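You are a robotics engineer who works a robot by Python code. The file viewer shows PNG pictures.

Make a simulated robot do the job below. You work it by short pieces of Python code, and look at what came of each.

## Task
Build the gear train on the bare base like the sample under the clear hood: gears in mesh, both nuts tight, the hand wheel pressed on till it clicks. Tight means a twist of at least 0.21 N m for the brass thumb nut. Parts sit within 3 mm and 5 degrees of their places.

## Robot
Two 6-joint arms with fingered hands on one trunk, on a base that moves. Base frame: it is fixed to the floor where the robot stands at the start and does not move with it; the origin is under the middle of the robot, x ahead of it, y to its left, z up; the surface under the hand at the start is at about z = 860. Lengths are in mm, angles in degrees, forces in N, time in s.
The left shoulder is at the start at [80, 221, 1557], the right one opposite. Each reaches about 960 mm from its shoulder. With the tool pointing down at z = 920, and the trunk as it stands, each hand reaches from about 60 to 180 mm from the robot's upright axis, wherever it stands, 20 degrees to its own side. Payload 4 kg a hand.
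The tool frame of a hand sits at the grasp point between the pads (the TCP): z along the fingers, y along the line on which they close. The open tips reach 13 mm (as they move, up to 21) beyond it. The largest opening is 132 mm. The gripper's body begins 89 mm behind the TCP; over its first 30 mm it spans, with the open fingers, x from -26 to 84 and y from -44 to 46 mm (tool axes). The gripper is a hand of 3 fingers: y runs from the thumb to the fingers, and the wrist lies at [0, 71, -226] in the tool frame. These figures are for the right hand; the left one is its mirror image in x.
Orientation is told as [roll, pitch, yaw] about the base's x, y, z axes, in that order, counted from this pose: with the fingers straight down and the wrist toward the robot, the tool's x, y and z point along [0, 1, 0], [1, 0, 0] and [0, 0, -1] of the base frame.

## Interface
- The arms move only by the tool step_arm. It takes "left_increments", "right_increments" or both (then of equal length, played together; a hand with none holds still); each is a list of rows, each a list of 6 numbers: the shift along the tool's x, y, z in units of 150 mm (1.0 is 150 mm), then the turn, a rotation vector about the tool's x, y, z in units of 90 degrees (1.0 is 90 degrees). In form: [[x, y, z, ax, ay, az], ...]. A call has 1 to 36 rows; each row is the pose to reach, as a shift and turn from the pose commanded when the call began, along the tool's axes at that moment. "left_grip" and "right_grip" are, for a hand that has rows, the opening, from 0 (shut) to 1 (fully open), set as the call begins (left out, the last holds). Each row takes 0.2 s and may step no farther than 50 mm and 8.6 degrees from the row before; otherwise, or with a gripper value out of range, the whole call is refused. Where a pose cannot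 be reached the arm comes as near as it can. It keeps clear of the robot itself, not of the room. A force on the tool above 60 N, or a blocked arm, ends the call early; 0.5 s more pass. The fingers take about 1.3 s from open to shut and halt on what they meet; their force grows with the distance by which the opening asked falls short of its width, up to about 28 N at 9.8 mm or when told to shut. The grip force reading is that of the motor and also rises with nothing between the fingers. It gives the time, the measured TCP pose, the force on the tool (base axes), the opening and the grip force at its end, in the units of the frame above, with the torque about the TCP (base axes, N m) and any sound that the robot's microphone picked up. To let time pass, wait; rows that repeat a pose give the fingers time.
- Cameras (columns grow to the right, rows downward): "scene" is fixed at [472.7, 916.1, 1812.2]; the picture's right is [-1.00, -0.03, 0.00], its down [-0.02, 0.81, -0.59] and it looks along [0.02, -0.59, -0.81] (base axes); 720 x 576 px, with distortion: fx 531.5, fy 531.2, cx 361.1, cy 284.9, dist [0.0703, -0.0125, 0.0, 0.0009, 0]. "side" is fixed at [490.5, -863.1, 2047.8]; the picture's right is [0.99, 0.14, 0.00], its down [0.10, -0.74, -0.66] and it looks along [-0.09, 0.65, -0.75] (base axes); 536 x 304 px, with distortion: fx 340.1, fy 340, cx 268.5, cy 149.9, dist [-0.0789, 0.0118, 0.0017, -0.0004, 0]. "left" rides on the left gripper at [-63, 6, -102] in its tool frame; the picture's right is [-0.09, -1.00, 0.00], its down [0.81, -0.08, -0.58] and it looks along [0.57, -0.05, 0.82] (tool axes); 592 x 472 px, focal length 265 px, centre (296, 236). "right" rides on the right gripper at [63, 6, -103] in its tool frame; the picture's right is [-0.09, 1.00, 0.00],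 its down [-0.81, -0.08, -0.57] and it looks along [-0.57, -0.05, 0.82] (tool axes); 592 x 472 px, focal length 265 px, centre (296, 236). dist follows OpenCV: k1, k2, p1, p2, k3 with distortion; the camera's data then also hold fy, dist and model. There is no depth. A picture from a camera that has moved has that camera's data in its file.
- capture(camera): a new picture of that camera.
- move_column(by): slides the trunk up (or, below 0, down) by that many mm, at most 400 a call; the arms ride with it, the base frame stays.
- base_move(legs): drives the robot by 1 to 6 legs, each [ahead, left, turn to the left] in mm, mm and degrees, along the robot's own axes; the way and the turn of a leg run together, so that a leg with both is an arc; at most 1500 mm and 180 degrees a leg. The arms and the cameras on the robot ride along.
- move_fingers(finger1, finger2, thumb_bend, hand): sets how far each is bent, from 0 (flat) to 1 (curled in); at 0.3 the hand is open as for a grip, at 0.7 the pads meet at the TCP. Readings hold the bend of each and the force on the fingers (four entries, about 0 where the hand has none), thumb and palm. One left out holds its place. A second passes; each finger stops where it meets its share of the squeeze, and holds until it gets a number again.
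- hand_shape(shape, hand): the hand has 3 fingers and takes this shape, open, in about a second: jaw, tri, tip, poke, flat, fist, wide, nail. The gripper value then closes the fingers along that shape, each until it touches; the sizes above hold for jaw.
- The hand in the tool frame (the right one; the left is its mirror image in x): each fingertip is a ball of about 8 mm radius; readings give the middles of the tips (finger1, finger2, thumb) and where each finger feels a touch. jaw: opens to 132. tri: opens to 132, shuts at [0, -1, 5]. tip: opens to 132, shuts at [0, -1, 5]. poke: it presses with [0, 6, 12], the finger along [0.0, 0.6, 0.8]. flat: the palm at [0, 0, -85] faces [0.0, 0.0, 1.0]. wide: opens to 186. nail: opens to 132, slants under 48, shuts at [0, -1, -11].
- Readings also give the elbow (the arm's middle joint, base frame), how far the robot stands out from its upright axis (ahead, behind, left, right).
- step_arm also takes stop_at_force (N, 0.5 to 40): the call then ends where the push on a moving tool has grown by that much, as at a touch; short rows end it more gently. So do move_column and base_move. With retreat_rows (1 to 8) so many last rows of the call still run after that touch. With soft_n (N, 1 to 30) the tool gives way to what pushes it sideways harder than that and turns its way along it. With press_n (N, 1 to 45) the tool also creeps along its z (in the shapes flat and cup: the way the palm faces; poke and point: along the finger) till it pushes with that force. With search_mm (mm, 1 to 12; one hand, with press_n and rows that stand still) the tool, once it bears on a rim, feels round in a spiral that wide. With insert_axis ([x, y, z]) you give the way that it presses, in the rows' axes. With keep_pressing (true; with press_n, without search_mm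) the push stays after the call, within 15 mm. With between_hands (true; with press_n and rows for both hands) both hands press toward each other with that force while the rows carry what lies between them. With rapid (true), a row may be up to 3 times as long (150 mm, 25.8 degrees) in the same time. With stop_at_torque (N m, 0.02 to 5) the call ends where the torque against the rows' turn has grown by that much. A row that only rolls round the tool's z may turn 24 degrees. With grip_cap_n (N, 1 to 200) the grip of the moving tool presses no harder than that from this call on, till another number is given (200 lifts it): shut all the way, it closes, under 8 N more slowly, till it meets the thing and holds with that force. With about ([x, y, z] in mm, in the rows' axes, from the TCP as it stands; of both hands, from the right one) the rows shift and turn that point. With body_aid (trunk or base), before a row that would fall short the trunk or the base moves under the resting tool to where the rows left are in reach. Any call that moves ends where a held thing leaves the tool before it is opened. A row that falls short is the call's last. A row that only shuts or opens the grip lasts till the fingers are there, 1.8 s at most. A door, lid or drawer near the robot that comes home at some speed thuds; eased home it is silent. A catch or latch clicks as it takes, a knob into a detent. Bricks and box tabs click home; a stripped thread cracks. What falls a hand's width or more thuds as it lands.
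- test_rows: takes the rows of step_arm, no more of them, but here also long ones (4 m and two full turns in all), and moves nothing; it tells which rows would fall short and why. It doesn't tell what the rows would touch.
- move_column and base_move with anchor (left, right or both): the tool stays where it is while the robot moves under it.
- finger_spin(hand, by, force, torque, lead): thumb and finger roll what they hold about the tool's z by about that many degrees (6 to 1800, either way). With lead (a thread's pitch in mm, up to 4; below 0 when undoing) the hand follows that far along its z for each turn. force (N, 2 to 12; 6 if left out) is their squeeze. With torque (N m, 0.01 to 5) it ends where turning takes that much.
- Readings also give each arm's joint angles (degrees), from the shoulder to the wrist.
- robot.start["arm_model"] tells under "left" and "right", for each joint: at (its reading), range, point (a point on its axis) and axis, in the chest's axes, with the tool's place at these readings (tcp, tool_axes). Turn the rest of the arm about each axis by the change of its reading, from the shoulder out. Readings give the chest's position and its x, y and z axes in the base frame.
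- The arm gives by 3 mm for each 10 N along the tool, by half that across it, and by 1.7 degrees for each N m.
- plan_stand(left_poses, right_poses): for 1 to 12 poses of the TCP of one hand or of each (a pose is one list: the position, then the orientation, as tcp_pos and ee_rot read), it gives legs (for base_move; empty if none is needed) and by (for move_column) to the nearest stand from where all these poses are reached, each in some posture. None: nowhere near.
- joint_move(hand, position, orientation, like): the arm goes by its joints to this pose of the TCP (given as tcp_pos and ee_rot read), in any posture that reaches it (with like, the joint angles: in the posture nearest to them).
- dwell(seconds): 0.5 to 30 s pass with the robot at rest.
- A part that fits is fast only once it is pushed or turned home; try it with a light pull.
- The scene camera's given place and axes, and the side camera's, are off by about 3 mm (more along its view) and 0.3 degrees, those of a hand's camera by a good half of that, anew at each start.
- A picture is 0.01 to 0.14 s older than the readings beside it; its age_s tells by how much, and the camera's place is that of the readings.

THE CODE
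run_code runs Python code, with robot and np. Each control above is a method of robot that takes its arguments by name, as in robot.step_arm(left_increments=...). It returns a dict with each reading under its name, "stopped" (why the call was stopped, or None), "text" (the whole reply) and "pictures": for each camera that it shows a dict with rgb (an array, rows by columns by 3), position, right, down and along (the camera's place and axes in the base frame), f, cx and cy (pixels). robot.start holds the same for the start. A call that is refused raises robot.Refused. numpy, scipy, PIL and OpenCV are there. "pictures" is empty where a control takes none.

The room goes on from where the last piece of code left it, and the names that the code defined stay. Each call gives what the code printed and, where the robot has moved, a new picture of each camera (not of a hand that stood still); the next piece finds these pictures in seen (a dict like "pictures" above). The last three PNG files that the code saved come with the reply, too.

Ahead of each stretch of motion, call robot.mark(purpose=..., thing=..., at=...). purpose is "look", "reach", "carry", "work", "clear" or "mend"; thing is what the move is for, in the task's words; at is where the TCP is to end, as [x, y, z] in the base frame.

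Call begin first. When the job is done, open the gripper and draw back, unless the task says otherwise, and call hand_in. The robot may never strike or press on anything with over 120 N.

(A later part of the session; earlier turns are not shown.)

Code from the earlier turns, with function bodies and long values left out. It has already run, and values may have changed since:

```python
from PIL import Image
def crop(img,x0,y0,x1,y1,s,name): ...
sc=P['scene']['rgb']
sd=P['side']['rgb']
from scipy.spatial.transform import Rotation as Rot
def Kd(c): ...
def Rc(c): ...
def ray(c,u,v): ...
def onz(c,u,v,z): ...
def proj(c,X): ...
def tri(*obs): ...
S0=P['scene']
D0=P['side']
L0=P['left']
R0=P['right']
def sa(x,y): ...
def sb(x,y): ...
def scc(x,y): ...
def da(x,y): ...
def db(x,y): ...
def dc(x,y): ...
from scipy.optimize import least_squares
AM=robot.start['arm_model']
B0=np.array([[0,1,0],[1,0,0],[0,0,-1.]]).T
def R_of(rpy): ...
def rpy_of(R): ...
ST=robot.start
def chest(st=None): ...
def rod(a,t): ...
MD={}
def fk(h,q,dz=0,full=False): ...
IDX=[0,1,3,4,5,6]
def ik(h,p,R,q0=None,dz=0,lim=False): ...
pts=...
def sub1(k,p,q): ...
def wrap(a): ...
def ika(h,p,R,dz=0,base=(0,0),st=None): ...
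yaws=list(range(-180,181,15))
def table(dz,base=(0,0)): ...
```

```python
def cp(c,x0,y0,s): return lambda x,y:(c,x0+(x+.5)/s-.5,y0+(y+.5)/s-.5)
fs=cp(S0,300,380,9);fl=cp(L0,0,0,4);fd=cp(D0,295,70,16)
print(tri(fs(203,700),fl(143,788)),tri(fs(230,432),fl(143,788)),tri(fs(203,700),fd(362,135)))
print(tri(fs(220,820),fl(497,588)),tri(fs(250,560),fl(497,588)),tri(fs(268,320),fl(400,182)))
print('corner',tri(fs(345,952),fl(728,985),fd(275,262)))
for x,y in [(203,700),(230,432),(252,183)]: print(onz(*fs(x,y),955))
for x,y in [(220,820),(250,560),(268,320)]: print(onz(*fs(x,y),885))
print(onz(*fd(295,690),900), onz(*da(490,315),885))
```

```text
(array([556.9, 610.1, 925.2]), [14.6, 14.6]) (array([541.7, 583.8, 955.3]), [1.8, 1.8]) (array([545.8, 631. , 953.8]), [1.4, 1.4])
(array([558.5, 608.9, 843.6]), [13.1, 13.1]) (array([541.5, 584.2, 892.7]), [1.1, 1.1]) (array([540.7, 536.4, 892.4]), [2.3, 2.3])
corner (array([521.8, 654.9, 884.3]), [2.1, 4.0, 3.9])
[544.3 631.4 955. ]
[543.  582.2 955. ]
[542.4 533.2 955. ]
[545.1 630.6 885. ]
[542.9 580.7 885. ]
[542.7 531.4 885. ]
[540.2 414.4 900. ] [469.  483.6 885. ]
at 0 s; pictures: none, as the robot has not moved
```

```python
print('ped',onz(*sa(470,1243),866),onz(*sa(130,1232),866),onz(*sa(422,1015),1040),onz(*sa(45,1000),1040),onz(*sa(560,600),866))
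print('hood',tri(sa(492,100),dc(1,1))[0] if 0 else '', onz(*sa(185,47),1180),onz(*sa(460,55),1180))
def upd(r):
    global ST
    ST=r; return r
def cur(h): return np.array(ST[h+'_tcp_pos'],float),np.array(ST[h+'_ee_rot'],float)
YAW={'left':0.,'right':0.}
def cur6(h):
    p,r=cur(h); r=r.copy(); r[2]=YAW[h]+wrap(r[2]-YAW[h]); return np.r_[p,r]
WT=np.array([1,1,1,5.8,5.8,5.8])
def curve(wps,blend=40):
    W=[np.array(w,float) for w in wps]; out=[W[0]]
    for i in range(1,len(W)-1):
        a,b,c=W[i-1],W[i],W[i+1]
        la,lc=np.linalg.norm((a-b)*WT),np.linalg.norm((c-b)*WT)
        bl=blend[i-1] if np.ndim(blend) else blend
        ra=min(bl,la*(0.5 if i>1 else 0.9));rc=min(bl,lc*(0.5 if i<len(W)-2 else 0.9))
        s=b+(a-b)*ra/max(la,1e-6);e=b+(c-b)*rc/max(lc,1e-6)
        for t in np.linspace(0,1,12): out.append((1-t)**2*s+2*t*(1-t)*b+t*t*e)
    out.append(W[-1]); out=np.array(out)
    d=np.diff(out,axis=0); L=np.maximum(np.linalg.norm(d[:,:3],axis=1),5.8*np.linalg.norm(d[:,3:],axis=1))+1e-9
    return out,np.r_[0,np.cumsum(L)]
def prof(n,ra=2,rd=3):
    i=np.arange(1,n+1); v=np.minimum(1,np.minimum(i/(ra+1),(n+1-i)/(rd+1))); return np.cumsum(v)/v.sum(),v.max()/v.sum()
def nrows(L,v,ra=2,rd=3):
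    n=1
    while prof(n,ra,rd)[1]*L>v: n+=1
    return n
def sample(cv,n,ra=2,rd=3):
    out,s=cv; t=prof(n,ra,rd)[0]*s[-1]
    return np.array([np.interp(t,s,out[:,k]) for k in range(6)]).T
def torows(P,ref):
    R=R_of(ref[3:]); rows=[]
    prev=np.zeros(3)
    for w in P:
        rv=Rot.from_matrix(R.T@R_of(w[3:])).as_rotvec(); a=np.linalg.norm(rv)
        if a>1e-6:
            alt=rv*(a-2*np.pi)/a
            if np.linalg.norm(alt-prev)<np.linalg.norm(rv-prev): rv=alt
        prev=rv
        rows.append([float(x) for x in np.r_[R.T@(w[:3]-ref[:3])/150,np.degrees(rv)/90]])
    return rows
def margins(h,P,**k):
    o=[]
    for w in P:
        s=ika(h,w[:3],R_of(w[3:]),**k); o.append(int(s[0][1]) if s else None)
    return o
def show(r,hs=('left','right')):
    print('t',r['time_s'],'stopped:',r['stopped'],'| sound:',r.get('sound'))
    for h in hs:
        print(h,r[h+'_tcp_pos'],r[h+'_ee_rot'],'F',r[h+'_contact_force'],'T',r[h+'_ft_torque'],'w',r[h+'_grip_width'],'g',r[h+'_grasp_force'],'ff',r[h+'_finger forces'])
def plan(paths,v=44,blend=40,ra=2,rd=3):
    cv={h:curve([cur6(h)]+list(w),blend) for h,w in paths.items()}
    n=max(nrows(c[1][-1],v,ra,rd) for c in cv.values())
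    return {h:sample(c,n,ra,rd) for h,c in cv.items()}
def go(paths,v=44,blend=40,dry=False,grip={},ra=2,rd=3,quiet=False,**kw):
    PP=plan(paths,v,blend,ra,rd); a={}
    for h,Pp in PP.items():
        a[h+'_increments']=torows(Pp,cur6(h))
        if dry: print(h,len(Pp),margins(h,Pp))
    if dry: print(robot.test_rows(**a)['text']); return
    for h,g in grip.items(): a[h+'_grip']=float(np.clip(g/132,0,1))
    r=upd(robot.step_arm(**a,**kw))
    for h in PP: YAW[h]=PP[h][-1][5]
    if not quiet: show(r,PP.keys())
    return r
def tilted(p,tilt,yaw):
    R=Rot.from_euler('y',-tilt,degrees=True).as_matrix()@R_of([0,0,yaw]); return np.r_[p,rpy_of(R)]
pr=[tilted([545,-85,1000],15,25),tilted([540,40,1030],25,70),tilted([570,150,1015],25,90)]
pl=[[440,590,1010,0,0,-15],[470,500,1050,0,0,-65],[515,440,1040,0,0,-100]]
go({'left':pl,'right':pr},blend=120,dry=True)
```

```text
ped [628.7 360.3 866. ] [768.6 359.  866. ] [ 627.1  369.3 1040. ] [ 761.8  366.8 1040. ] [623.2  -6.6 866. ]
hood  [ 745.     6.2 1180. ] [ 637.2    6.7 1180. ]
left 16 [3, 0, 0, 0, 1, 3, 5, 7, 10, 13, 16, 19, 23, 25, 27, 28]
right 16 [-3, -6, -9, -10, -11, -11, -10, -9, -8, -6, -3, 0, 3, 6, 9, 11]
right hand would fall short: row 1, 2, 3, 4, 5, 6, 7, 8, 9, 10, 11, 12, 13, 14, 15, 16 (row 1: joint 5 at its end (1 is at the shoulder); short by 6.0 mm and 2.0 degrees; another posture of the arm reaches the last pose; with body_aid the robot looks for a place from which the rows are in reach)
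left fingertips at the last pose, as now bent (base frame): [[487.0, 367.0, 1037.0], [511.0, 363.0, 1037.0], [525.0, 511.0, 1038.0]]
right fingertips at the last pose, as now bent (base frame): [[559.0, 223.0, 1007.0], [580.0, 223.0, 1017.0], [569.0, 74.0, 1013.0]]
at 0 s; pictures: scene, side
```

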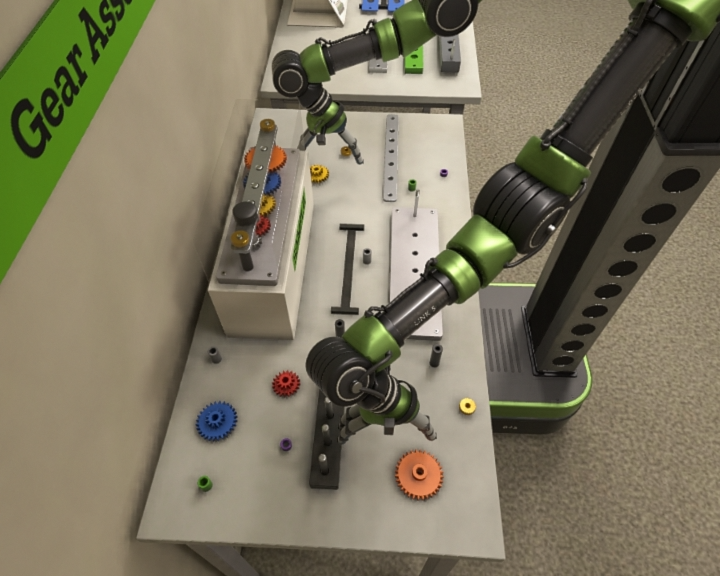

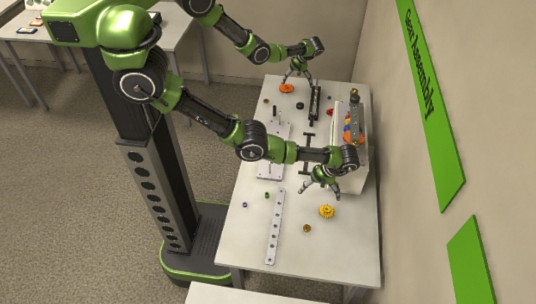

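```python
CAMT={}
for h,c in (('left',L0),('right',R0)):
    p=np.array(robot.start[h+'_tcp_pos']);R=R_of(robot.start[h+'_ee_rot'])
    CAMT[h]=(R.T@(c['position']-p),Rc(c)@R); print(h,CAMT[h][0]);print(np.round(CAMT[h][1],3).tolist())
def camat(h,w):
    R=R_of(w[3:]);M=CAMT[h][1]@R.T
    return dict(position=np.array(w[:3])+R@CAMT[h][0],right=M[0],down=M[1],along=M[2],f=265.,cx=296.,cy=236.)
for pr in ([tilted([580,-90,950],25,0),tilted([555,-40,1000],42,45),tilted([570,150,1030],38,90)],
           [tilted([575,-90,945],22,-5),tilted([555,-20,990],40,50),tilted([570,150,1030],38,90)],
           [tilted([575,-100,950],25,10),tilted([555,-20,1000],42,60),tilted([570,150,1030],38,95)]):
    PP=plan({'right':pr},blend=100)['right'];print(margins('right',PP))
    print([int(max((w[:3]+R_of(w[3:])@np.array(t))[0] for t in ([20,84,13],[-20,84,13],[0,-84,13]))) for w in PP]); print([int(w[1]) for w in PP])
    c=camat('right',pr[-1]);print(c['position'],proj(c,[[695,76,1060],[695,228,1060],[695,270,1120],[695,20,1120]]).tolist())
```

```text
left [ -63.4    4.1 -102.5]
[[-0.091, -0.996, 0.001], [0.815, -0.075, -0.575], [0.572, -0.051, 0.818]]
right [  63.4    4.5 -102.2]
[[-0.094, 0.996, -0.001], [-0.815, -0.077, -0.574], [-0.571, -0.053, 0.819]]
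[-1, -1, 0, 3, 4, 4, 4, 4, 5, 6, 8, 9, 9, 8, 8, 8, 9, 11, 12, 12]
[668, 668, 666, 663, 659, 655, 652, 647, 641, 635, 629, 623, 618, 615, 611, 607, 602, 598, 595, 593]
[-91, -91, -90, -87, -82, -76, -70, -64, -58, -53, -44, -30, -9, 17, 46, 76, 105, 127, 142, 150]
[ 457.1  154.5 1071.5] [[226.5630177515316, 308.24545595275373], [401.10839511758246, 297.04650313047773], [469.3066685157213, 372.1223703329632], [158.98055833009178, 387.2680562689742]]
[-1, -1, 1, 3, 3, 3, 2, 2, 3, 4, 6, 7, 8, 9, 8, 9, 10, 11, 12, 12]
[668, 667, 663, 657, 655, 653, 650, 646, 642, 637, 631, 625, 619, 614, 610, 606, 602, 598, 595, 593]
[-91, -91, -89, -83, -76, -69, -62, -55, -47, -40, -33, -22, -5, 17, 45, 75, 105, 127, 142, 150]
[ 457.1  154.5 1071.5] [[226.5630177515316, 308.24545595275373], [401.10839511758246, 297.04650313047773], [469.3066685157213, 372.1223703329632], [158.98055833009178, 387.2680562689742]]
[-1, -2, 0, 1, 3, 3, 3, 3, 4, 5, 7, 9, 10, 11, 11, 11, 12, 13, 14]
[668, 667, 665, 662, 657, 653, 649, 644, 638, 632, 624, 617, 610, 604, 600, 595, 591, 589, 587]
[-92, -94, -95, -94, -90, -83, -74, -65, -55, -46, -37, -23, -2, 25, 60, 96, 123, 141, 150]
[ 457.   149.  1071.4] [[213.48318040512385, 303.7471381409066], [387.8906043034922, 302.8217913960126], [448.10097724548007, 379.3989990878131], [137.72790168286193, 380.7965313217926]]
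at 0 s; pictures: none, as the robot has not moved
```

```python
def boxd(X,lo,hi):
    d=np.maximum(np.maximum(np.array(lo)-X,X-np.array(hi)),0);return np.linalg.norm(d,axis=-1)
HP=np.array([[20,84,13],[-20,84,13],[0,-84,13],[28,70,-60],[-28,70,-60],[0,-70,-60],[28,46,-138],[-28,46,-138],[0,-46,-138]])
def clr(P): return [int(boxd(w[:3]+HP@R_of(w[3:]).T,[620,-10,860],[770,372,1185]).min()) for w in P]
pr=[tilted([568,-100,950],27,8),tilted([522,-70,985],44,60),tilted([545,70,1022],40,92),tilted([570,150,1030],38,92)]
PP=plan({'right':pr},blend=100)['right'];print(margins('right',PP));print(clr(PP))
pl=[[440,590,1005,0,0,-20],[470,500,1050,0,0,-65],[515,440,1045,0,0,-100]]
PP=plan({'right':pr,'left':pl},blend=100)
print(margins('left',PP['left']));print(PP['left'][:8]);print(clr(PP['left']))
r=robot.test_rows(left_increments=torows(PP['left'],cur6('left')),right_increments=torows(PP['right'],cur6('right')));print(r['text'])
```

```text
[-1, -2, 0, 2, 4, 5, 4, 5, 5, 7, 9, 11, 13, 14, 13, 13, 12, 12, 12, 13, 13]
[53, 52, 51, 49, 48, 40, 30, 21, 20, 28, 28, 29, 35, 42, 46, 48, 48, 44, 37, 31, 28]
[3, 2, 1, 1, 1, 2, 3, 4, 6, 7, 9, 10, 12, 14, 16, 19, 21, 24, 25, 27, 27]
[[ 443.3  594.4  947.1   -0.1    0.1   -1.7]
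 [ 442.6  593.5  958.5   -0.1    0.1   -5.3]
 [ 442.2  591.2  974.3   -0.     0.   -10.7]
 [ 442.5  587.1  988.1   -0.     0.   -16.1]
 [ 443.7  581.3  999.7   -0.     0.   -21.5]
 [ 445.7  573.9 1009.3   -0.     0.   -27. ]
 [ 448.4  564.9 1016.9   -0.     0.   -32.4]
 [ 451.9  554.4 1022.8    0.     0.   -37.8]]
[220, 216, 208, 200, 191, 181, 171, 162, 153, 143, 131, 120, 112, 106, 101, 97, 93, 90, 89, 88, 87]
right hand would fall short: row 2, 3, 4, 5, 6, 7, 8, 9 (row 2: joint 5 at its end (1 is at the shoulder); short by 6.0 mm and 6.0 degrees; another posture of the arm reaches the last pose; with body_aid the robot looks for a place from which the rows are in reach)
left fingertips at the last pose, as now bent (base frame): [[487.0, 367.0, 1042.0], [511.0, 363.0, 1042.0], [525.0, 511.0, 1043.0]]
right fingertips at the last pose, as now bent (base frame): [[559.0, 223.0, 1019.0], [578.0, 224.0, 1034.0], [572.0, 74.0, 1030.0]]
at 0 s; pictures: scene, side
```

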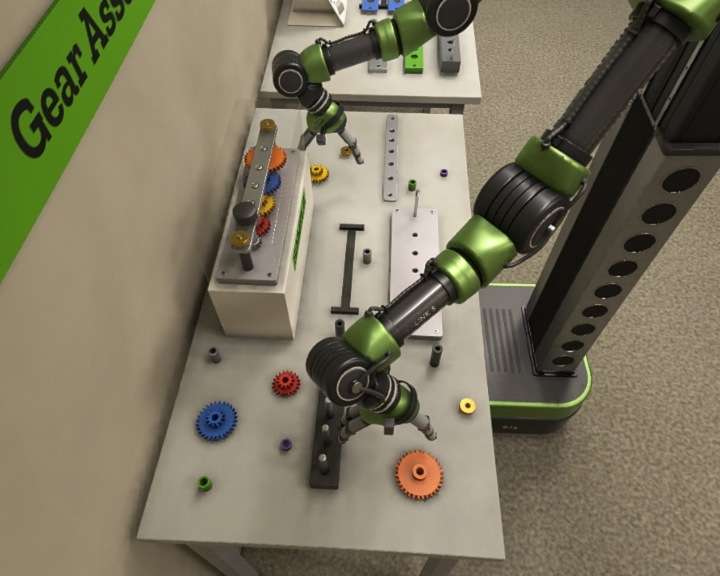

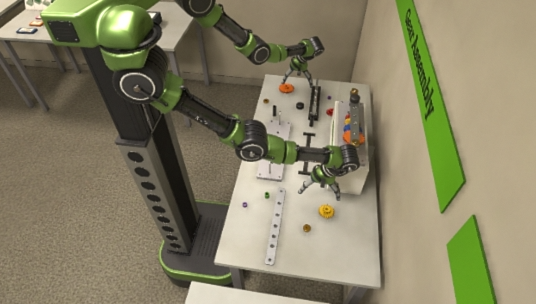

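```python
pl=[[438,592,995,0,0,-28],tilted([470,450,1060],12,-78),tilted([540,270,1045],30,-92),tilted([570,165,1030],38,-92)]
PP=plan({'left':pl},blend=120)
print(margins('left',PP['left']));print(clr(PP['left']));print(PP['left'][:6])
r=robot.test_rows(left_increments=torows(PP['left'],cur6('left')));print(r['text'])
if 'fall short' not in r['text'] or 'no row' in r['text']:
    robot.mark(purpose='look',thing='sample under the clear hood',at=[570,165,1030])
    r=go({'left':pl},blend=120)
    print(r['text']); print(r['pictures'].keys())
```

```text
[4, 3, 4, 5, 6, 8, 10, 12, 14, 17, 20, 23, 26, 28, 30, 32, 32, 32, 32, 31]
[220, 214, 206, 197, 186, 174, 162, 143, 125, 113, 103, 99, 90, 80, 68, 57, 45, 37, 31, 28]
[[ 443.1  594.6  946.    -0.1    0.1   -2.3]
 [ 442.1  594.1  955.3   -0.1    0.1   -7.2]
 [ 441.1  592.1  969.     0.1    0.   -14.5]
 [ 441.1  586.7  981.8    0.5   -0.1  -21.8]
 [ 442.1  577.7  993.8    1.2   -0.2  -29.1]
 [ 444.4  564.9 1004.9    2.3   -0.5  -36.3]]
every row is in reach
left fingertips at the last pose, as now bent (base frame): [[558.0, 89.0, 1018.0], [577.0, 88.0, 1033.0], [571.0, 237.0, 1030.0]]
t 5.3 stopped: None | sound: None
left [567.3, 161.9, 1030.7] [37.9, 1.4, -91.5] F [-0.6, 0.1, 0.3] T [0.01, -0.01, -0.03] w 131.7 g 0.0 ff [0.1, 0.0, 0.1, 0.1, 0.0, 0.0]
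time_s: 5.3
left_tcp_pos: [567.3, 161.9, 1030.7]
left_ee_rot: [37.9, 1.4, -91.5]
left_contact_force: [-0.6, 0.1, 0.3]
left_ft_torque: [0.01, -0.01, -0.03]
left_grip_width: 131.7
left_grasp_force: 0.0
left_shape: jaw
left_bend: [0.3, 0.3, 0.3]
left_finger forces: [0.1, 0.0, 0.1, 0.1, 0.0, 0.0]
left_fingertips: [[-11.4, 73.9, 5.2], [11.7, 74.2, 4.7], [-0.1, -75.5, 4.3]]
left_joint angles: [-20.8, -2.2, 0.0, 103.2, -51.4, -83.5, -59.0]
left_elbow: [99.7, 210.8, 1179.6]
right_tcp_pos: [583.3, -93.2, 943.5]
right_ee_rot: [-0.1, 0.1, 0.0]
right_contact_force: [-0.5, 0.8, 0.6]
right_ft_torque: [0.0, 0.02, 0.02]
right_grip_width: 132.0
right_grasp_force: 0.2
right_shape: jaw
right_bend: [0.3, 0.3, 0.3]
right_finger forces: [0.0, 0.0, 0.0, 0.1, 0.0, 0.0]
right_fingertips: [[12.2, 74.3, 4.8], [-12.5, 73.8, 5.1], [-0.6, -75.3, 4.0]]
right_joint angles: [-12.7, 38.3, 0.0, 38.4, 8.9, -115.7, 13.7]
right_elbow: [335.5, -167.2, 1287.1]
left joints allow a turn about the tool's z of: [80.0, -250.0]
trunk travel left (down, up): [-809.0, 31.0]
robot x, y, heading: [-1.6, 2.2, -0.1]
stands out: [716.0, 290.0, 314.0, 306.0]
chest position: [4.8, -0.2, 1557.4]
chest axes: [[1.0, 0.0, -0.0026], [0.0, 1.0, -0.0002], [0.0026, 0.0002, 1.0]]
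dict_keys([])
at 5 s; pictures: scene, left, side
```

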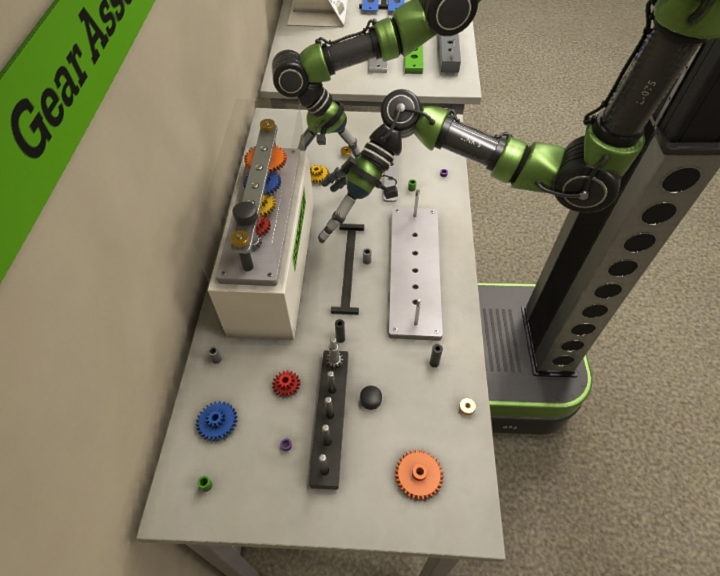

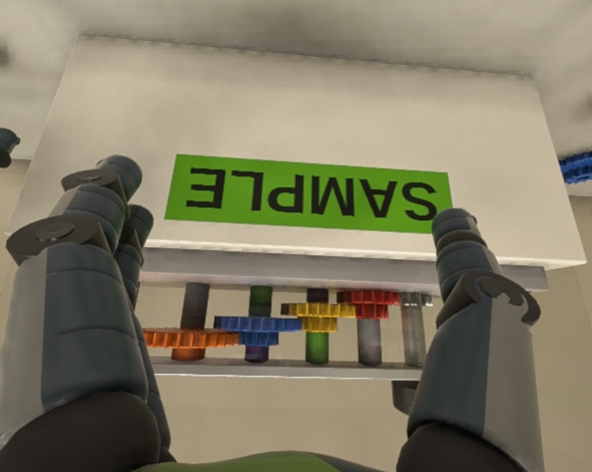

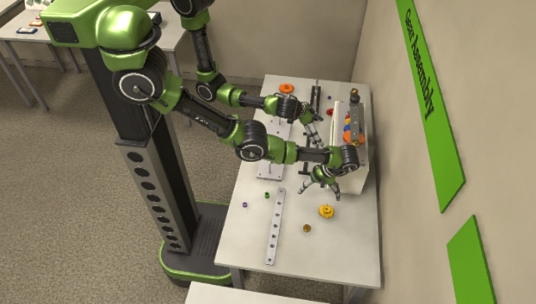

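```python
L1=seen['left'];S1=seen['scene'];D1=seen['side']
im=L1['rgb'][235:425,130:450][::-1,::-1]
im=(255*(im/255.)**0.7).astype(np.uint8)
Image.fromarray(im).resize((320*5,190*5),Image.BICUBIC).save('a.png')
crop(S1['rgb'],370,170,460,380,6,'b.png')
crop(S1['rgb'],290,305,400,500,6,'c.png')
print({a:b for a,b in L1.items() if a!='rgb'})
```

```text
{'position': array([ 452.3,  158.8, 1073.8]), 'right': array([-0.,  1., -0.]), 'down': array([0.3, 0. , 1. ]), 'along': array([ 1. ,  0. , -0.3]), 'f': 265.0, 'cx': 296.0, 'cy': 236.0, 'age_s': 0.021}
at 5 s; pictures: a.png, b.png, c.png
```

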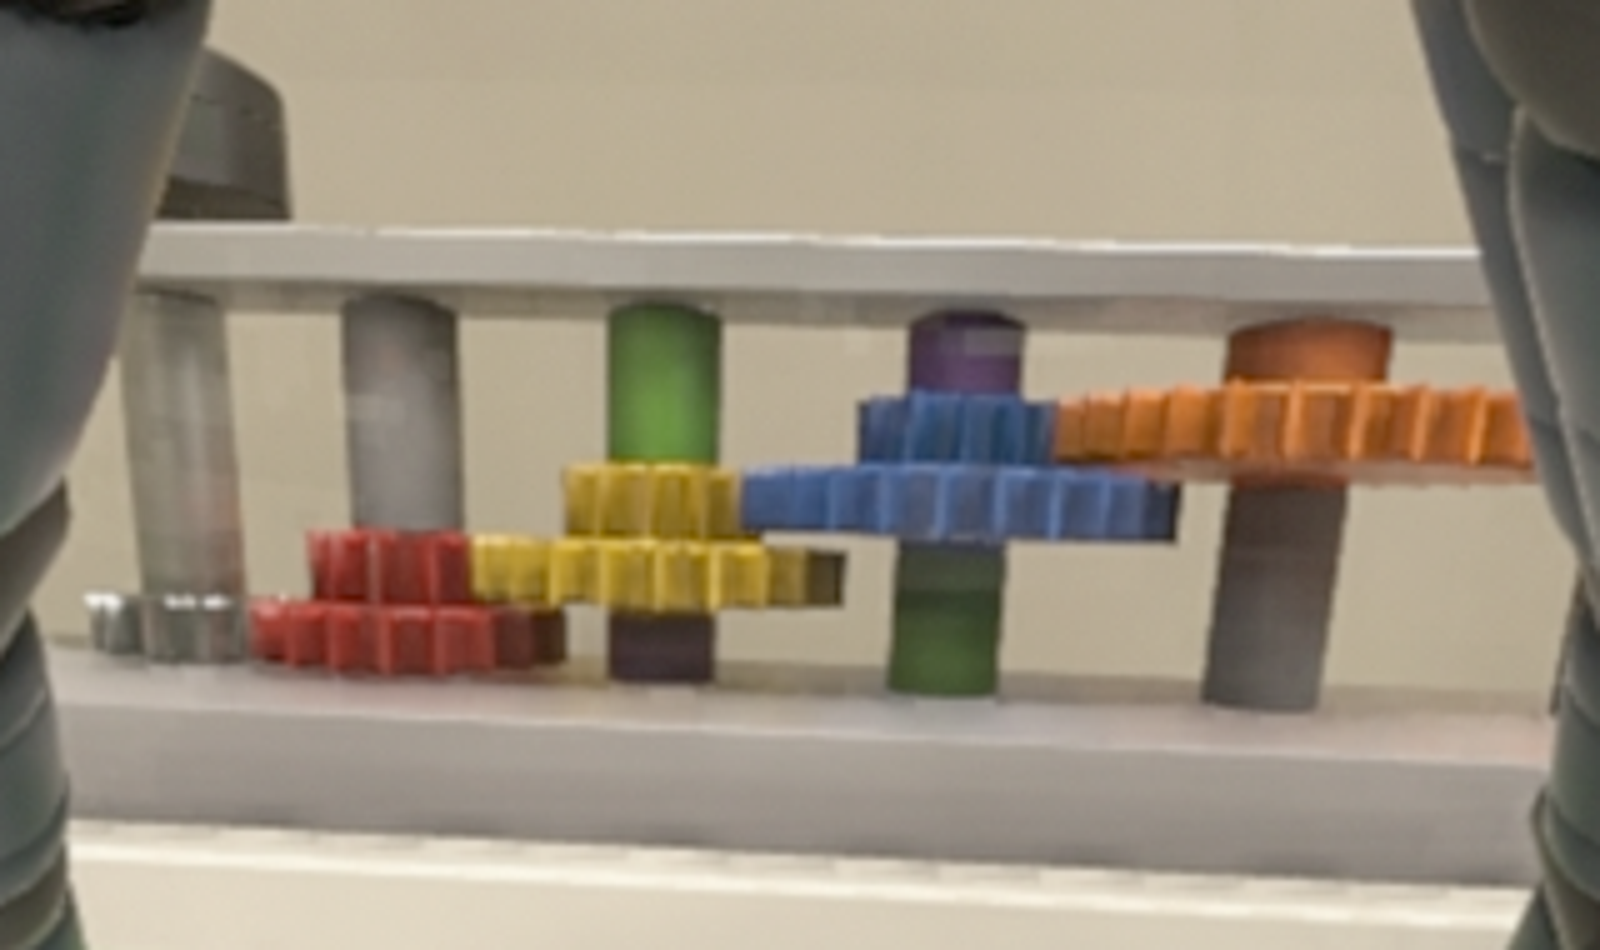

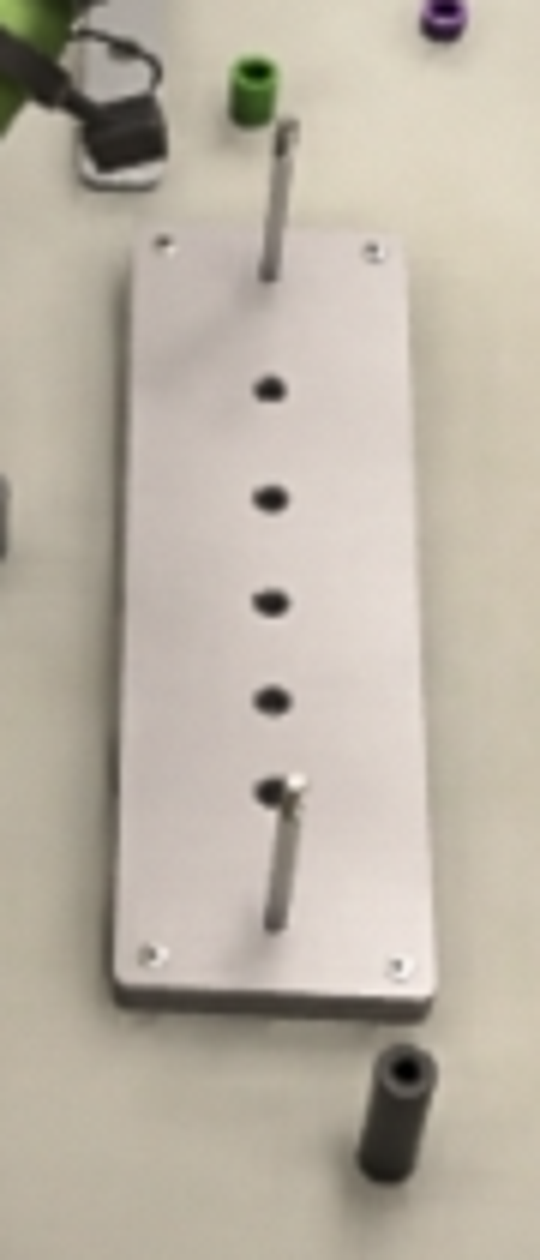

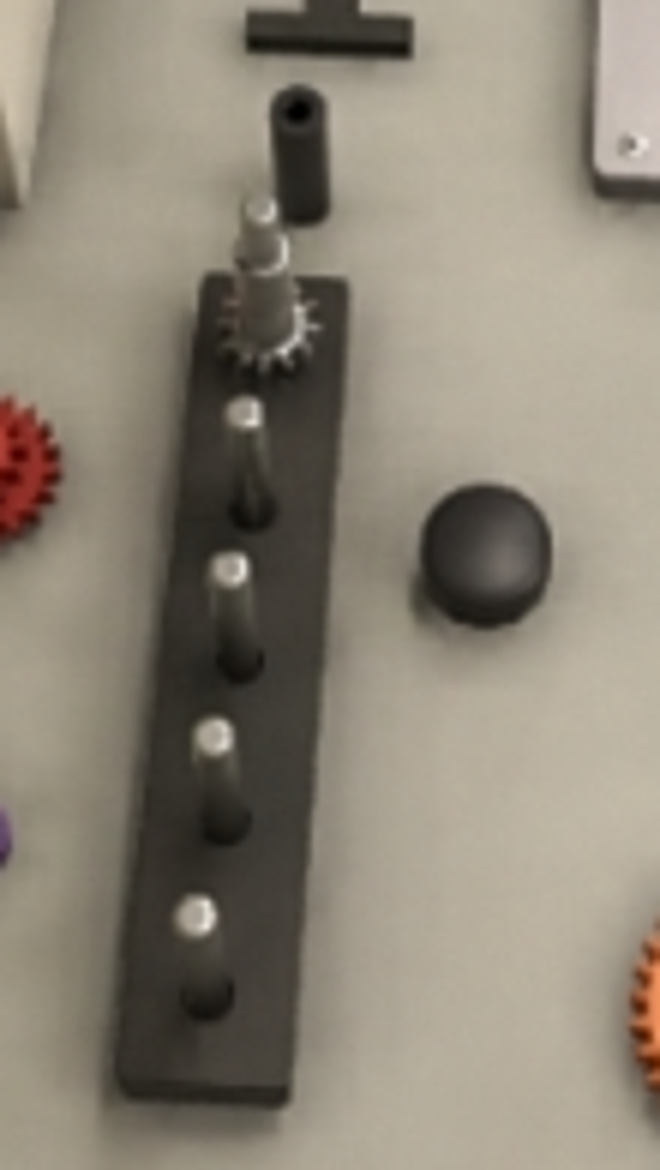

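```python
def onx(c,u,v,x):
    o,r=ray(c,u,v); return o+r*(x-o[0])/r[0]
def fa(x,y): return (L1,449-((x+.5)/5-.5),424-((y+.5)/5-.5))
X=693
for n,(x,y,dx) in {'purple bottom':(660,683,-8),'purple L':(610,650,0),'purple R':(715,650,0),'green bottom':(945,694,-8),'greenL':(893,620,0),'greenR':(1003,620,0),'grey bottom':(1260,710,-8),'grey top':(1285,488,-8),
 'red bot':(410,675,-22),'red mid':(410,602,-22),'red top':(400,532,-14),'yel bot':(660,613,-27),'yel mid':(660,540,-27),'yel top':(660,463,-14),'blue bot':(960,545,-32),'blue mid':(960,466,-32),'blue top':(965,392,-14),
 'or bot':(1290,462,-38),'or top':(1290,382,-38),'hub top':(1310,320,-11),'hubL':(1228,350,0),'hubR':(1392,350,0),'bridge bot':(660,290,-14),'bridge top':(660,235,-14),'sleeveL':(128,400,0),'sleeveR':(233,400,0),'wheel R':(288,200,0),'wheel top':(210,48,-10),'wheel bot':(200,183,-18),
 'base top edge':(660,730,-50),'base bot':(660,850,-50),'redL':(250,630,0),'redR':(566,630,0),'red s L':(308,565,0),'yelL':(470,570,0),'yelR':(845,580,0),'yel s L':(565,500,0),'blueL':(742,500,0),'blueR':(1178,510,0),'blue s L':(860,430,0),'orL':(1056,430,0),'pinL':(88,625,0)}.items():
    print(n,onx(*fa(x,y),X+dx))
fb=cp(S1,370,170,6);fc=cp(S1,290,305,6)
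for x,y in [(269,274),(270,389),(271,498),(271,603),(273,701),(273,792),(275,925)]: print(onz(*fb(x,y),882))
print('stud tops',onz(*fb(287,126),965),onz(*fb(295,785),965))
for x,y in [(260,210),(244,412),(230,568),(214,736),(196,915)]: print(onz(*fc(x,y),955))
for x,y in [(252,510),(240,662),(226,824),(207,997)]: print(onz(*fc(x,y),891))
print(onz(*fc(268,325),902),onz(*fc(260,210),975),onz(*fc(262,250),945))
```

```text
purple bottom [ 685.   187.3 1049.2]
purple L [ 693.   197.4 1053.8]
purple R [ 693.   178.5 1054.5]
green bottom [ 685.   137.9 1049.2]
greenL [ 693.   147.2 1060.9]
greenR [ 693.   128.  1061.6]
grey bottom [ 685.    84.  1048.6]
grey top [ 685.    85.  1084.7]
red bot [ 671.   227.  1050.4]
red mid [ 671.   226.5 1062.1]
red top [ 679.   230.1 1072.8]
yel bot [ 666.   185.1 1062.1]
yel mid [ 666.   185.2 1073.1]
yel top [ 679.  187. 1085.]
blue bot [ 661.   139.4 1073.9]
blue mid [ 661.   140.3 1085.1]
blue top [ 679.   138.7 1097.1]
or bot [ 655.    94.3 1086.8]
or top [ 655.    95.8 1097.2]
hub top [ 682.    85.7 1109.4]
hubL [ 693.    94.8 1106.2]
hubR [ 693.    68.3 1106.9]
bridge bot [ 679.   187.2 1110.4]
bridge top [ 679.   187.3 1118.2]
sleeveL [ 693.  281. 1093.]
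sleeveR [ 693.   262.6 1093.5]
wheel R [ 693.   250.7 1124.6]
wheel top [ 683.   257.6 1143.1]
wheel bot [ 675.   257.3 1122.8]
base top edge [ 643.   182.1 1047. ]
base bot [ 643.   181.9 1029.3]
redL [ 693.   262.7 1054.9]
redR [ 693.   205.3 1057. ]
red s L [ 693.   251.3 1066.6]
yelL [ 693.   222.3 1066.8]
yelR [ 693.   156.  1067.4]
yel s L [ 693.   205.2 1079.1]
blueL [ 693.   174.4 1080.1]
blueR [ 693.    99.9 1080.9]
blue s L [ 693.   154.7 1092. ]
orL [ 693.   121.8 1093. ]
pinL [ 693.   292.6 1054.7]
[372.4  20.2 882. ]
[373.7  81.6 882. ]
[374.8 136.8 882. ]
[376.3 187.3 882. ]
[376.8 232.2 882. ]
[378.  272.2 882. ]
[379.  327.6 882. ]
stud tops [372.5  23.1 965. ] [379.3 326.6 965. ]
[540.7 413.4 955. ]
[541.1 482.5 955. ]
[541.8 532.  955. ]
[542.8 581.7 955. ]
[544.1 631.  955. ]
[541.5 483.8 891. ]
[541.9 533.5 891. ]
[542.6 583.1 891. ]
[544.5 632.6 891. ]
[539.7 424.7 902. ] [539.1 425.1 975. ] [540.  421.8 945. ]
at 5 s; pictures: none, as the robot has not moved
```

```python
Z0=865
for n,(x,y,h) in {'greyL':(172,205,36),'red':(463,319,24),'blue':(180,467,24),'greenL':(136,725,24),'purpleL':(464,573,12),'orange':(999,685,24),'nutL':(1191,422,12),'pil1':(1070,192,60),'pil2':(679,92,60)}.items(): print(n,onz(*scc(x,y),Z0+h))
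for n,(x,y,h) in {'grey':(268,606,36),'greenR':(450,327,24),'purpleR':(576,286,12),'yellow':(66,277,24),'nutR':(184,197,12)}.items(): print(n,onz(*sb(x,y),Z0+h))
print('wheel',onz(*fc(486,548),Z0+20))
print('table',onz(S1,137,538,Z0),onz(S1,505,558,Z0),onz(S1,256,108,Z0),onz(S1,464,114,Z0),tri((S1,137,538),(D1,369,85)),tri((S1,505,558),(D1,265.5,74.3)))
crop(D1['rgb'],330,0,536,304,3,'a.png')
crop(S1['rgb'],0,0,300,576,2,'b.png')
```

```text
greyL [776.5 413.6 901. ]
red [630.8 464.4 889. ]
blue [749.8 540.8 889. ]
greenL [745.3 653.3 889. ]
purpleL [617.7 581.8 877. ]
orange [382.5 627.  889. ]
nutL [287.6 500.  877. ]
pil1 [343.8 407.1 925. ]
pil2 [532.8 356.9 925. ]
grey [484.  151.7 901. ]
greenR [375.8 -89.5 889. ]
purpleR [ 292.6 -142.8  877. ]
yellow [ 620.2 -128.2  889. ]
nutR [ 549.4 -222.9  877. ]
wheel [468.1 491.5 885. ]
table [839.3 736.1 865. ] [250.6 748.1 865. ] [ 818.1 -407.1  865. ] [ 218.8 -397.4  865. ] (array([844.1, 735.2, 860.3]), [2.8, 2.8]) (array([251.7, 747.9, 863.9]), [1.3, 1.3])
at 5 s; pictures: a.png, b.png
```

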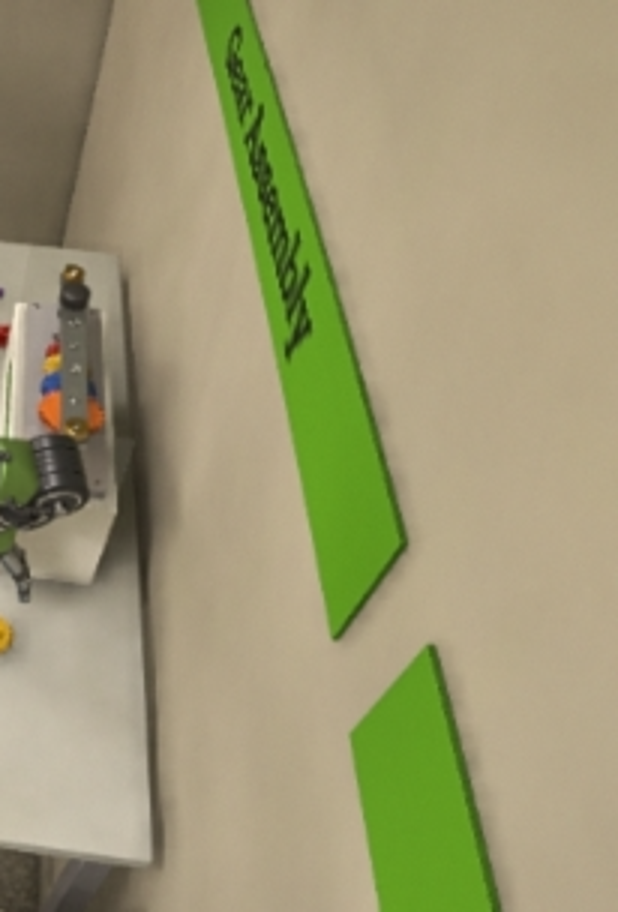

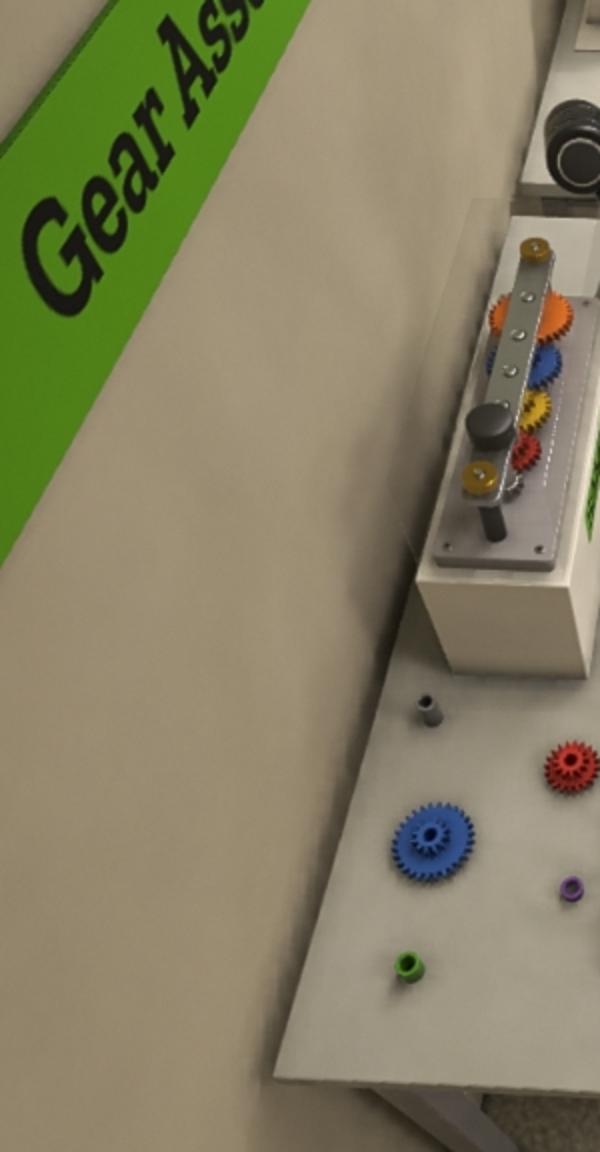

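```python
print('wall',tri((S1,28,130),(D1,408.5,13.5)))
def hand_pts(w,op=132):
    o=op/2+18
    H=np.array([[20,o,13],[-20,o,13],[0,-o,13],[28,max(46,o-14),-60],[-28,max(46,o-14),-60],[0,-max(46,o-14),-60],[28,46,-138],[-28,46,-138],[0,-46,-138],[-84,20,-100],[-84,-20,-100]])
    return w[:3]+H@R_of(w[3:]).T
q0=np.array(ST['left_joint angles'])
tgt=np.array([540,424,1025,0,0,145.])
q1=ika('left',tgt[:3],R_of(tgt[3:]))[0][0];print(q0,q1)
for t in np.linspace(0,1,11):
    p,R=fk('left',q0+(q1-q0)*t);w=np.r_[p,rpy_of(R)];print(w,int(boxd(hand_pts(w,60),[620,-10,860],[770,372,1185]).min()))
for nm,p in {'drive':(540,424,935),'ax0':(541.5,483,945),'ax3':(544,632,945),'ax3 up':(544,632,1000),'red':(631,464,885),'Pd':(378,272,930),'Pa1':(377,232,900),'Pa2':(376,187,945),'Pa3':(375,137,945),'Pa4':(374,82,945),'Pa4up':(374,82,1040)}.items():
  for dz in (0,-60,-120):
    print(nm,dz,[ (y,margins('left',[np.r_[p,0,0,y]],dz=dz)[0]) for y in (105,120,135,150,165,180)])
```

```text
wall (array([ 855. ,  438.3, 1435.3]), [4.8, 4.8])
[-20.8  -2.2   0.  103.2 -51.4 -83.5 -59. ] [ 31.4  13.8   0.   90.9  36.2 -86.9 117.4]
[ 564.2  160.3 1034.1   38.1    1.5  -91.5] 33
[ 592.8  177.9 1039.7   44.9  -15.5  -77.1] 0
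[ 616.4  208.6 1048.    46.9  -32.5  -61. ] 0
[ 631.4  249.8 1054.4   41.7  -48.   -39.4] 0
[ 635.6  296.5 1056.    23.9  -58.7   -5.7] 0
[ 628.8  342.3 1051.6   -3.8  -59.1   38. ] 0
[ 613.   381.2 1042.1  -21.2  -49.6   72.4] 0
[ 591.7  408.9 1030.6  -25.3  -36.    95.2] 0
[ 569.4  423.5 1021.3  -21.6  -22.1  112.8] 7
[ 550.1  426.4 1018.9  -12.8   -9.6  128.9] 44
[ 536.5  421.5 1027.6   -0.    -0.   145. ] 49
drive 0 [(105, 17), (120, 25), (135, 34), (150, 43), (165, 43), (180, 25)]
drive -60 [(105, 9), (120, 17), (135, 26), (150, 34), (165, 38), (180, 21)]
drive -120 [(105, 2), (120, 10), (135, 18), (150, 26), (165, 33), (180, 18)]
ax0 0 [(105, 16), (120, 23), (135, 31), (150, 40), (165, 48), (180, 32)]
ax0 -60 [(105, 7), (120, 15), (135, 23), (150, 31), (165, 39), (180, 28)]
ax0 -120 [(105, 0), (120, 7), (135, 16), (150, 24), (165, 31), (180, 24)]
ax3 0 [(105, None), (120, None), (135, None), (150, 10), (165, 21), (180, 28)]
ax3 -60 [(105, None), (120, 8), (135, 21), (150, 30), (165, 37), (180, 42)]
ax3 -120 [(105, 7), (120, 12), (135, 18), (150, 25), (165, 33), (180, 39)]
ax3 up 0 [(105, None), (120, 5), (135, 19), (150, 29), (165, 36), (180, 41)]
ax3 up -60 [(105, 7), (120, 12), (135, 19), (150, 26), (165, 34), (180, 39)]
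ax3 up -120 [(105, -1), (120, 5), (135, 12), (150, 19), (165, 26), (180, 33)]
red 0 [(105, None), (120, None), (135, None), (150, 6), (165, 17), (180, 22)]
red -60 [(105, None), (120, 12), (135, 23), (150, 31), (165, 36), (180, 27)]
red -120 [(105, 19), (120, 25), (135, 33), (150, 40), (165, 40), (180, 23)]
Pd 0 [(105, 18), (120, 27), (135, 38), (150, 36), (165, 31), (180, 8)]
Pd -60 [(105, 10), (120, 20), (135, 28), (150, 26), (165, 24), (180, 6)]
Pd -120 [(105, 2), (120, 12), (135, 19), (150, 17), (165, 15), (180, 4)]
Pa1 0 [(105, 26), (120, 37), (135, 42), (150, 40), (165, 22), (180, -4)]
Pa1 -60 [(105, 19), (120, 29), (135, 31), (150, 29), (165, 18), (180, -4)]
Pa1 -120 [(105, 11), (120, 21), (135, 21), (150, 20), (165, 15), (180, -5)]
Pa2 0 [(105, 26), (120, 34), (135, 33), (150, 28), (165, 5), (180, 3)]
Pa2 -60 [(105, 19), (120, 25), (135, 23), (150, 21), (165, 4), (180, 1)]
Pa2 -120 [(105, 11), (120, 16), (135, 14), (150, 13), (165, 2), (180, 0)]
Pa3 0 [(105, 33), (120, 34), (135, 33), (150, 14), (165, -6), (180, 17)]
Pa3 -60 [(105, 25), (120, 24), (135, 23), (150, 11), (165, -6), (180, 14)]
Pa3 -120 [(105, 17), (120, 16), (135, 14), (150, 9), (165, -6), (180, 11)]
Pa4 0 [(105, 37), (120, 35), (135, 21), (150, -1), (165, 8), (180, 29)]
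Pa4 -60 [(105, 27), (120, 26), (135, 18), (150, -1), (165, 6), (180, 25)]
Pa4 -120 [(105, 19), (120, 17), (135, 14), (150, -2), (165, 4), (180, 16)]
Pa4up 0 [(105, 22), (120, 20), (135, 16), (150, -2), (165, 5), (180, 20)]
Pa4up -60 [(105, 15), (120, 13), (135, 11), (150, -3), (165, 3), (180, 12)]
Pa4up -120 [(105, 7), (120, 6), (135, 5), (150, -3), (165, 1), (180, 5)]
at 5 s; pictures: none, as the robot has not moved
```

```python
def tilt2(p,tilt,az,yaw):
    a=np.radians(az); R=Rot.from_rotvec(np.radians(tilt)*np.array([np.sin(a),-np.cos(a),0])).as_matrix()@R_of([0,0,yaw]); r=rpy_of(R); r[2]=yaw+wrap(r[2]-yaw); return np.r_[p,r]
pl=[tilt2([548,240,1040],40,5,-60),tilt2([535,320,1048],44,15,-25),tilt2([535,400,1050],46,22,10),tilt2([540,450,1048],44,25,45),tilt2([542,460,1042],32,25,80),tilt2([541,445,1032],15,25,115),tilt2([540,424,1022],0,25,145)]
PP=plan({'left':pl},v=47,blend=120)['left']
print(len(PP),margins('left',PP));print([int(boxd(hand_pts(w,50),[620,-10,860],[770,372,1185]).min()) for w in PP]);print([int(hand_pts(w,50)[:,2].min()) for w in PP])
print(robot.test_rows(left_increments=torows(PP,cur6('left')))['text'] if len(PP)<=36 else 'long')
```

```text
37 [30, 27, 24, 22, 19, 17, 16, 14, 13, 12, 11, 10, 10, 10, 9, 9, 8, 8, 8, 8, 8, 8, 8, 7, 7, 8, 9, 11, 13, 15, 17, 20, 22, 25, 26, 27, 28]
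[30, 30, 30, 31, 32, 33, 34, 36, 38, 40, 41, 43, 42, 41, 41, 46, 53, 61, 70, 80, 81, 74, 68, 65, 65, 58, 53, 53, 57, 64, 69, 64, 60, 56, 52, 50, 49]
[1009, 1012, 1018, 1018, 1018, 1017, 1016, 1016, 1015, 1014, 1013, 1012, 1012, 1011, 1010, 1010, 1010, 1010, 1010, 1010, 1010, 1011, 1011, 1013, 1014, 1015, 1016, 1017, 1018, 1018, 1017, 1014, 1012, 1010, 1009, 1009, 1009]
long
at 5 s; pictures: none, as the robot has not moved
```

```python
PP=plan({'left':pl},v=48.5,blend=120)['left'];print(len(PP))
t=robot.test_rows(left_increments=torows(PP,cur6('left')))['text'];print(t)
if 'every row' in t:
    robot.mark(purpose='reach',thing='pinion shaft',at=[540,424,1022])
    r=upd(robot.hand_shape(shape='tip',hand='left'));print(r['left_fingertips'],r['left_bend'],r['left_grip_width'])
    r=go({'left':pl},v=48.5,blend=120,grip={'left':40})
    print(r['left_fingertips'],r['left_bend'],r['left_joint angles'],r['chest position'])
```

```text
36
every row is in reach
left fingertips at the last pose, as now bent (base frame): [[487.0, 477.0, 1017.0], [473.0, 457.0, 1017.0], [602.0, 381.0, 1019.0]]
[[-11.4, 73.9, 5.2], [11.7, 74.2, 4.7], [-0.1, -75.5, 4.3]] [0.3, 0.3, 0.3] 131.7
t 14.0 stopped: None | sound: None
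left [539.3, 424.8, 1021.5] [0.1, 0.3, 145.0] F [0.1, 0.0, 0.6] T [-0.03, -0.01, 0.01] w 40.5 g 0.0 ff [0.1, 0.0, 0.1, 0.0, 0.0, 0.1]
[[-11.8, 27.7, 4.9], [12.0, 28.6, 4.8], [-0.2, -29.2, 4.1]] [0.58, 0.58, 0.58] [31.6, 13.8, 0.0, 90.3, 36.5, -86.4, 116.9] [4.5, 2.5, 1557.5]
at 14 s; pictures: scene, left, side
```

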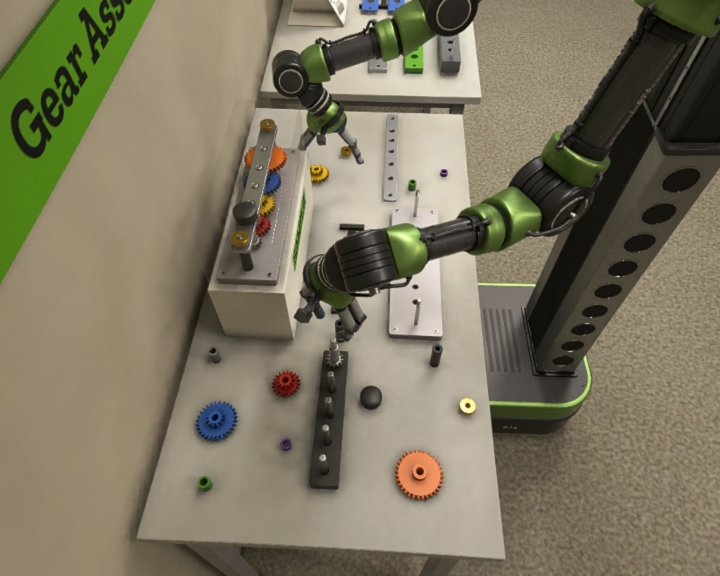

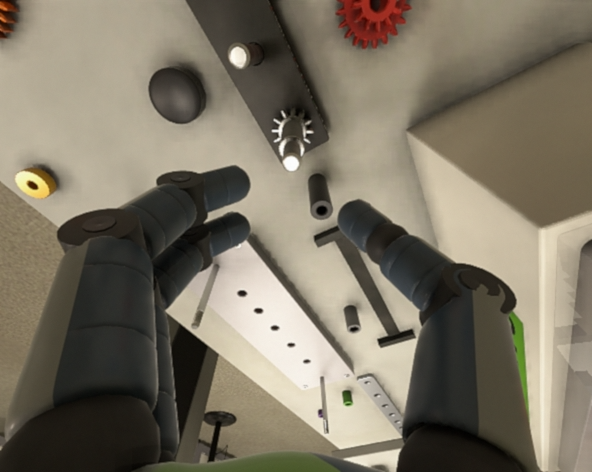

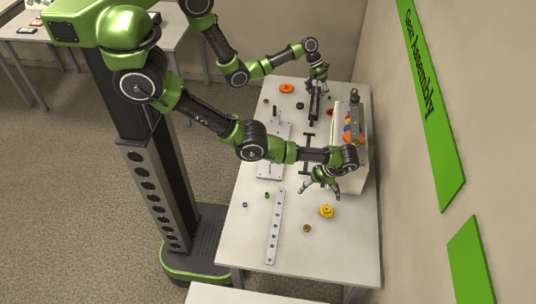

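```python
L2=seen['left'];S2=seen['scene'];D2=seen['side'];ST2=ST
def view(c,x0,y0,x1,y1,s,name,g=1.0,ov=None,grid=True):
    from PIL import ImageDraw
    a=c['rgb'][y0:y1,x0:x1]
    if g!=1: a=(255*(a/255.)**g).astype(np.uint8)
    im=Image.fromarray(a).resize(((x1-x0)*s,(y1-y0)*s),Image.BICUBIC); d=ImageDraw.Draw(im)
    if ov is not None:
        for o in ov:
            for u,v in np.atleast_2d(proj(c,o)):
                x=(u-x0+.5)*s-.5;y=(v-y0+.5)*s-.5; d.ellipse([x-1,y-1,x+1,y+1],fill=(0,255,255))
    im.save(name); return cp(c,x0,y0,s)
f1=view(L2,210,20,370,260,5,'a.png',0.8)
f2=view(L2,170,230,430,445,5,'b.png')
f3=view(L2,0,0,220,220,4,'c.png')
```

```text
at 14 s; pictures: a.png, b.png, c.png
```

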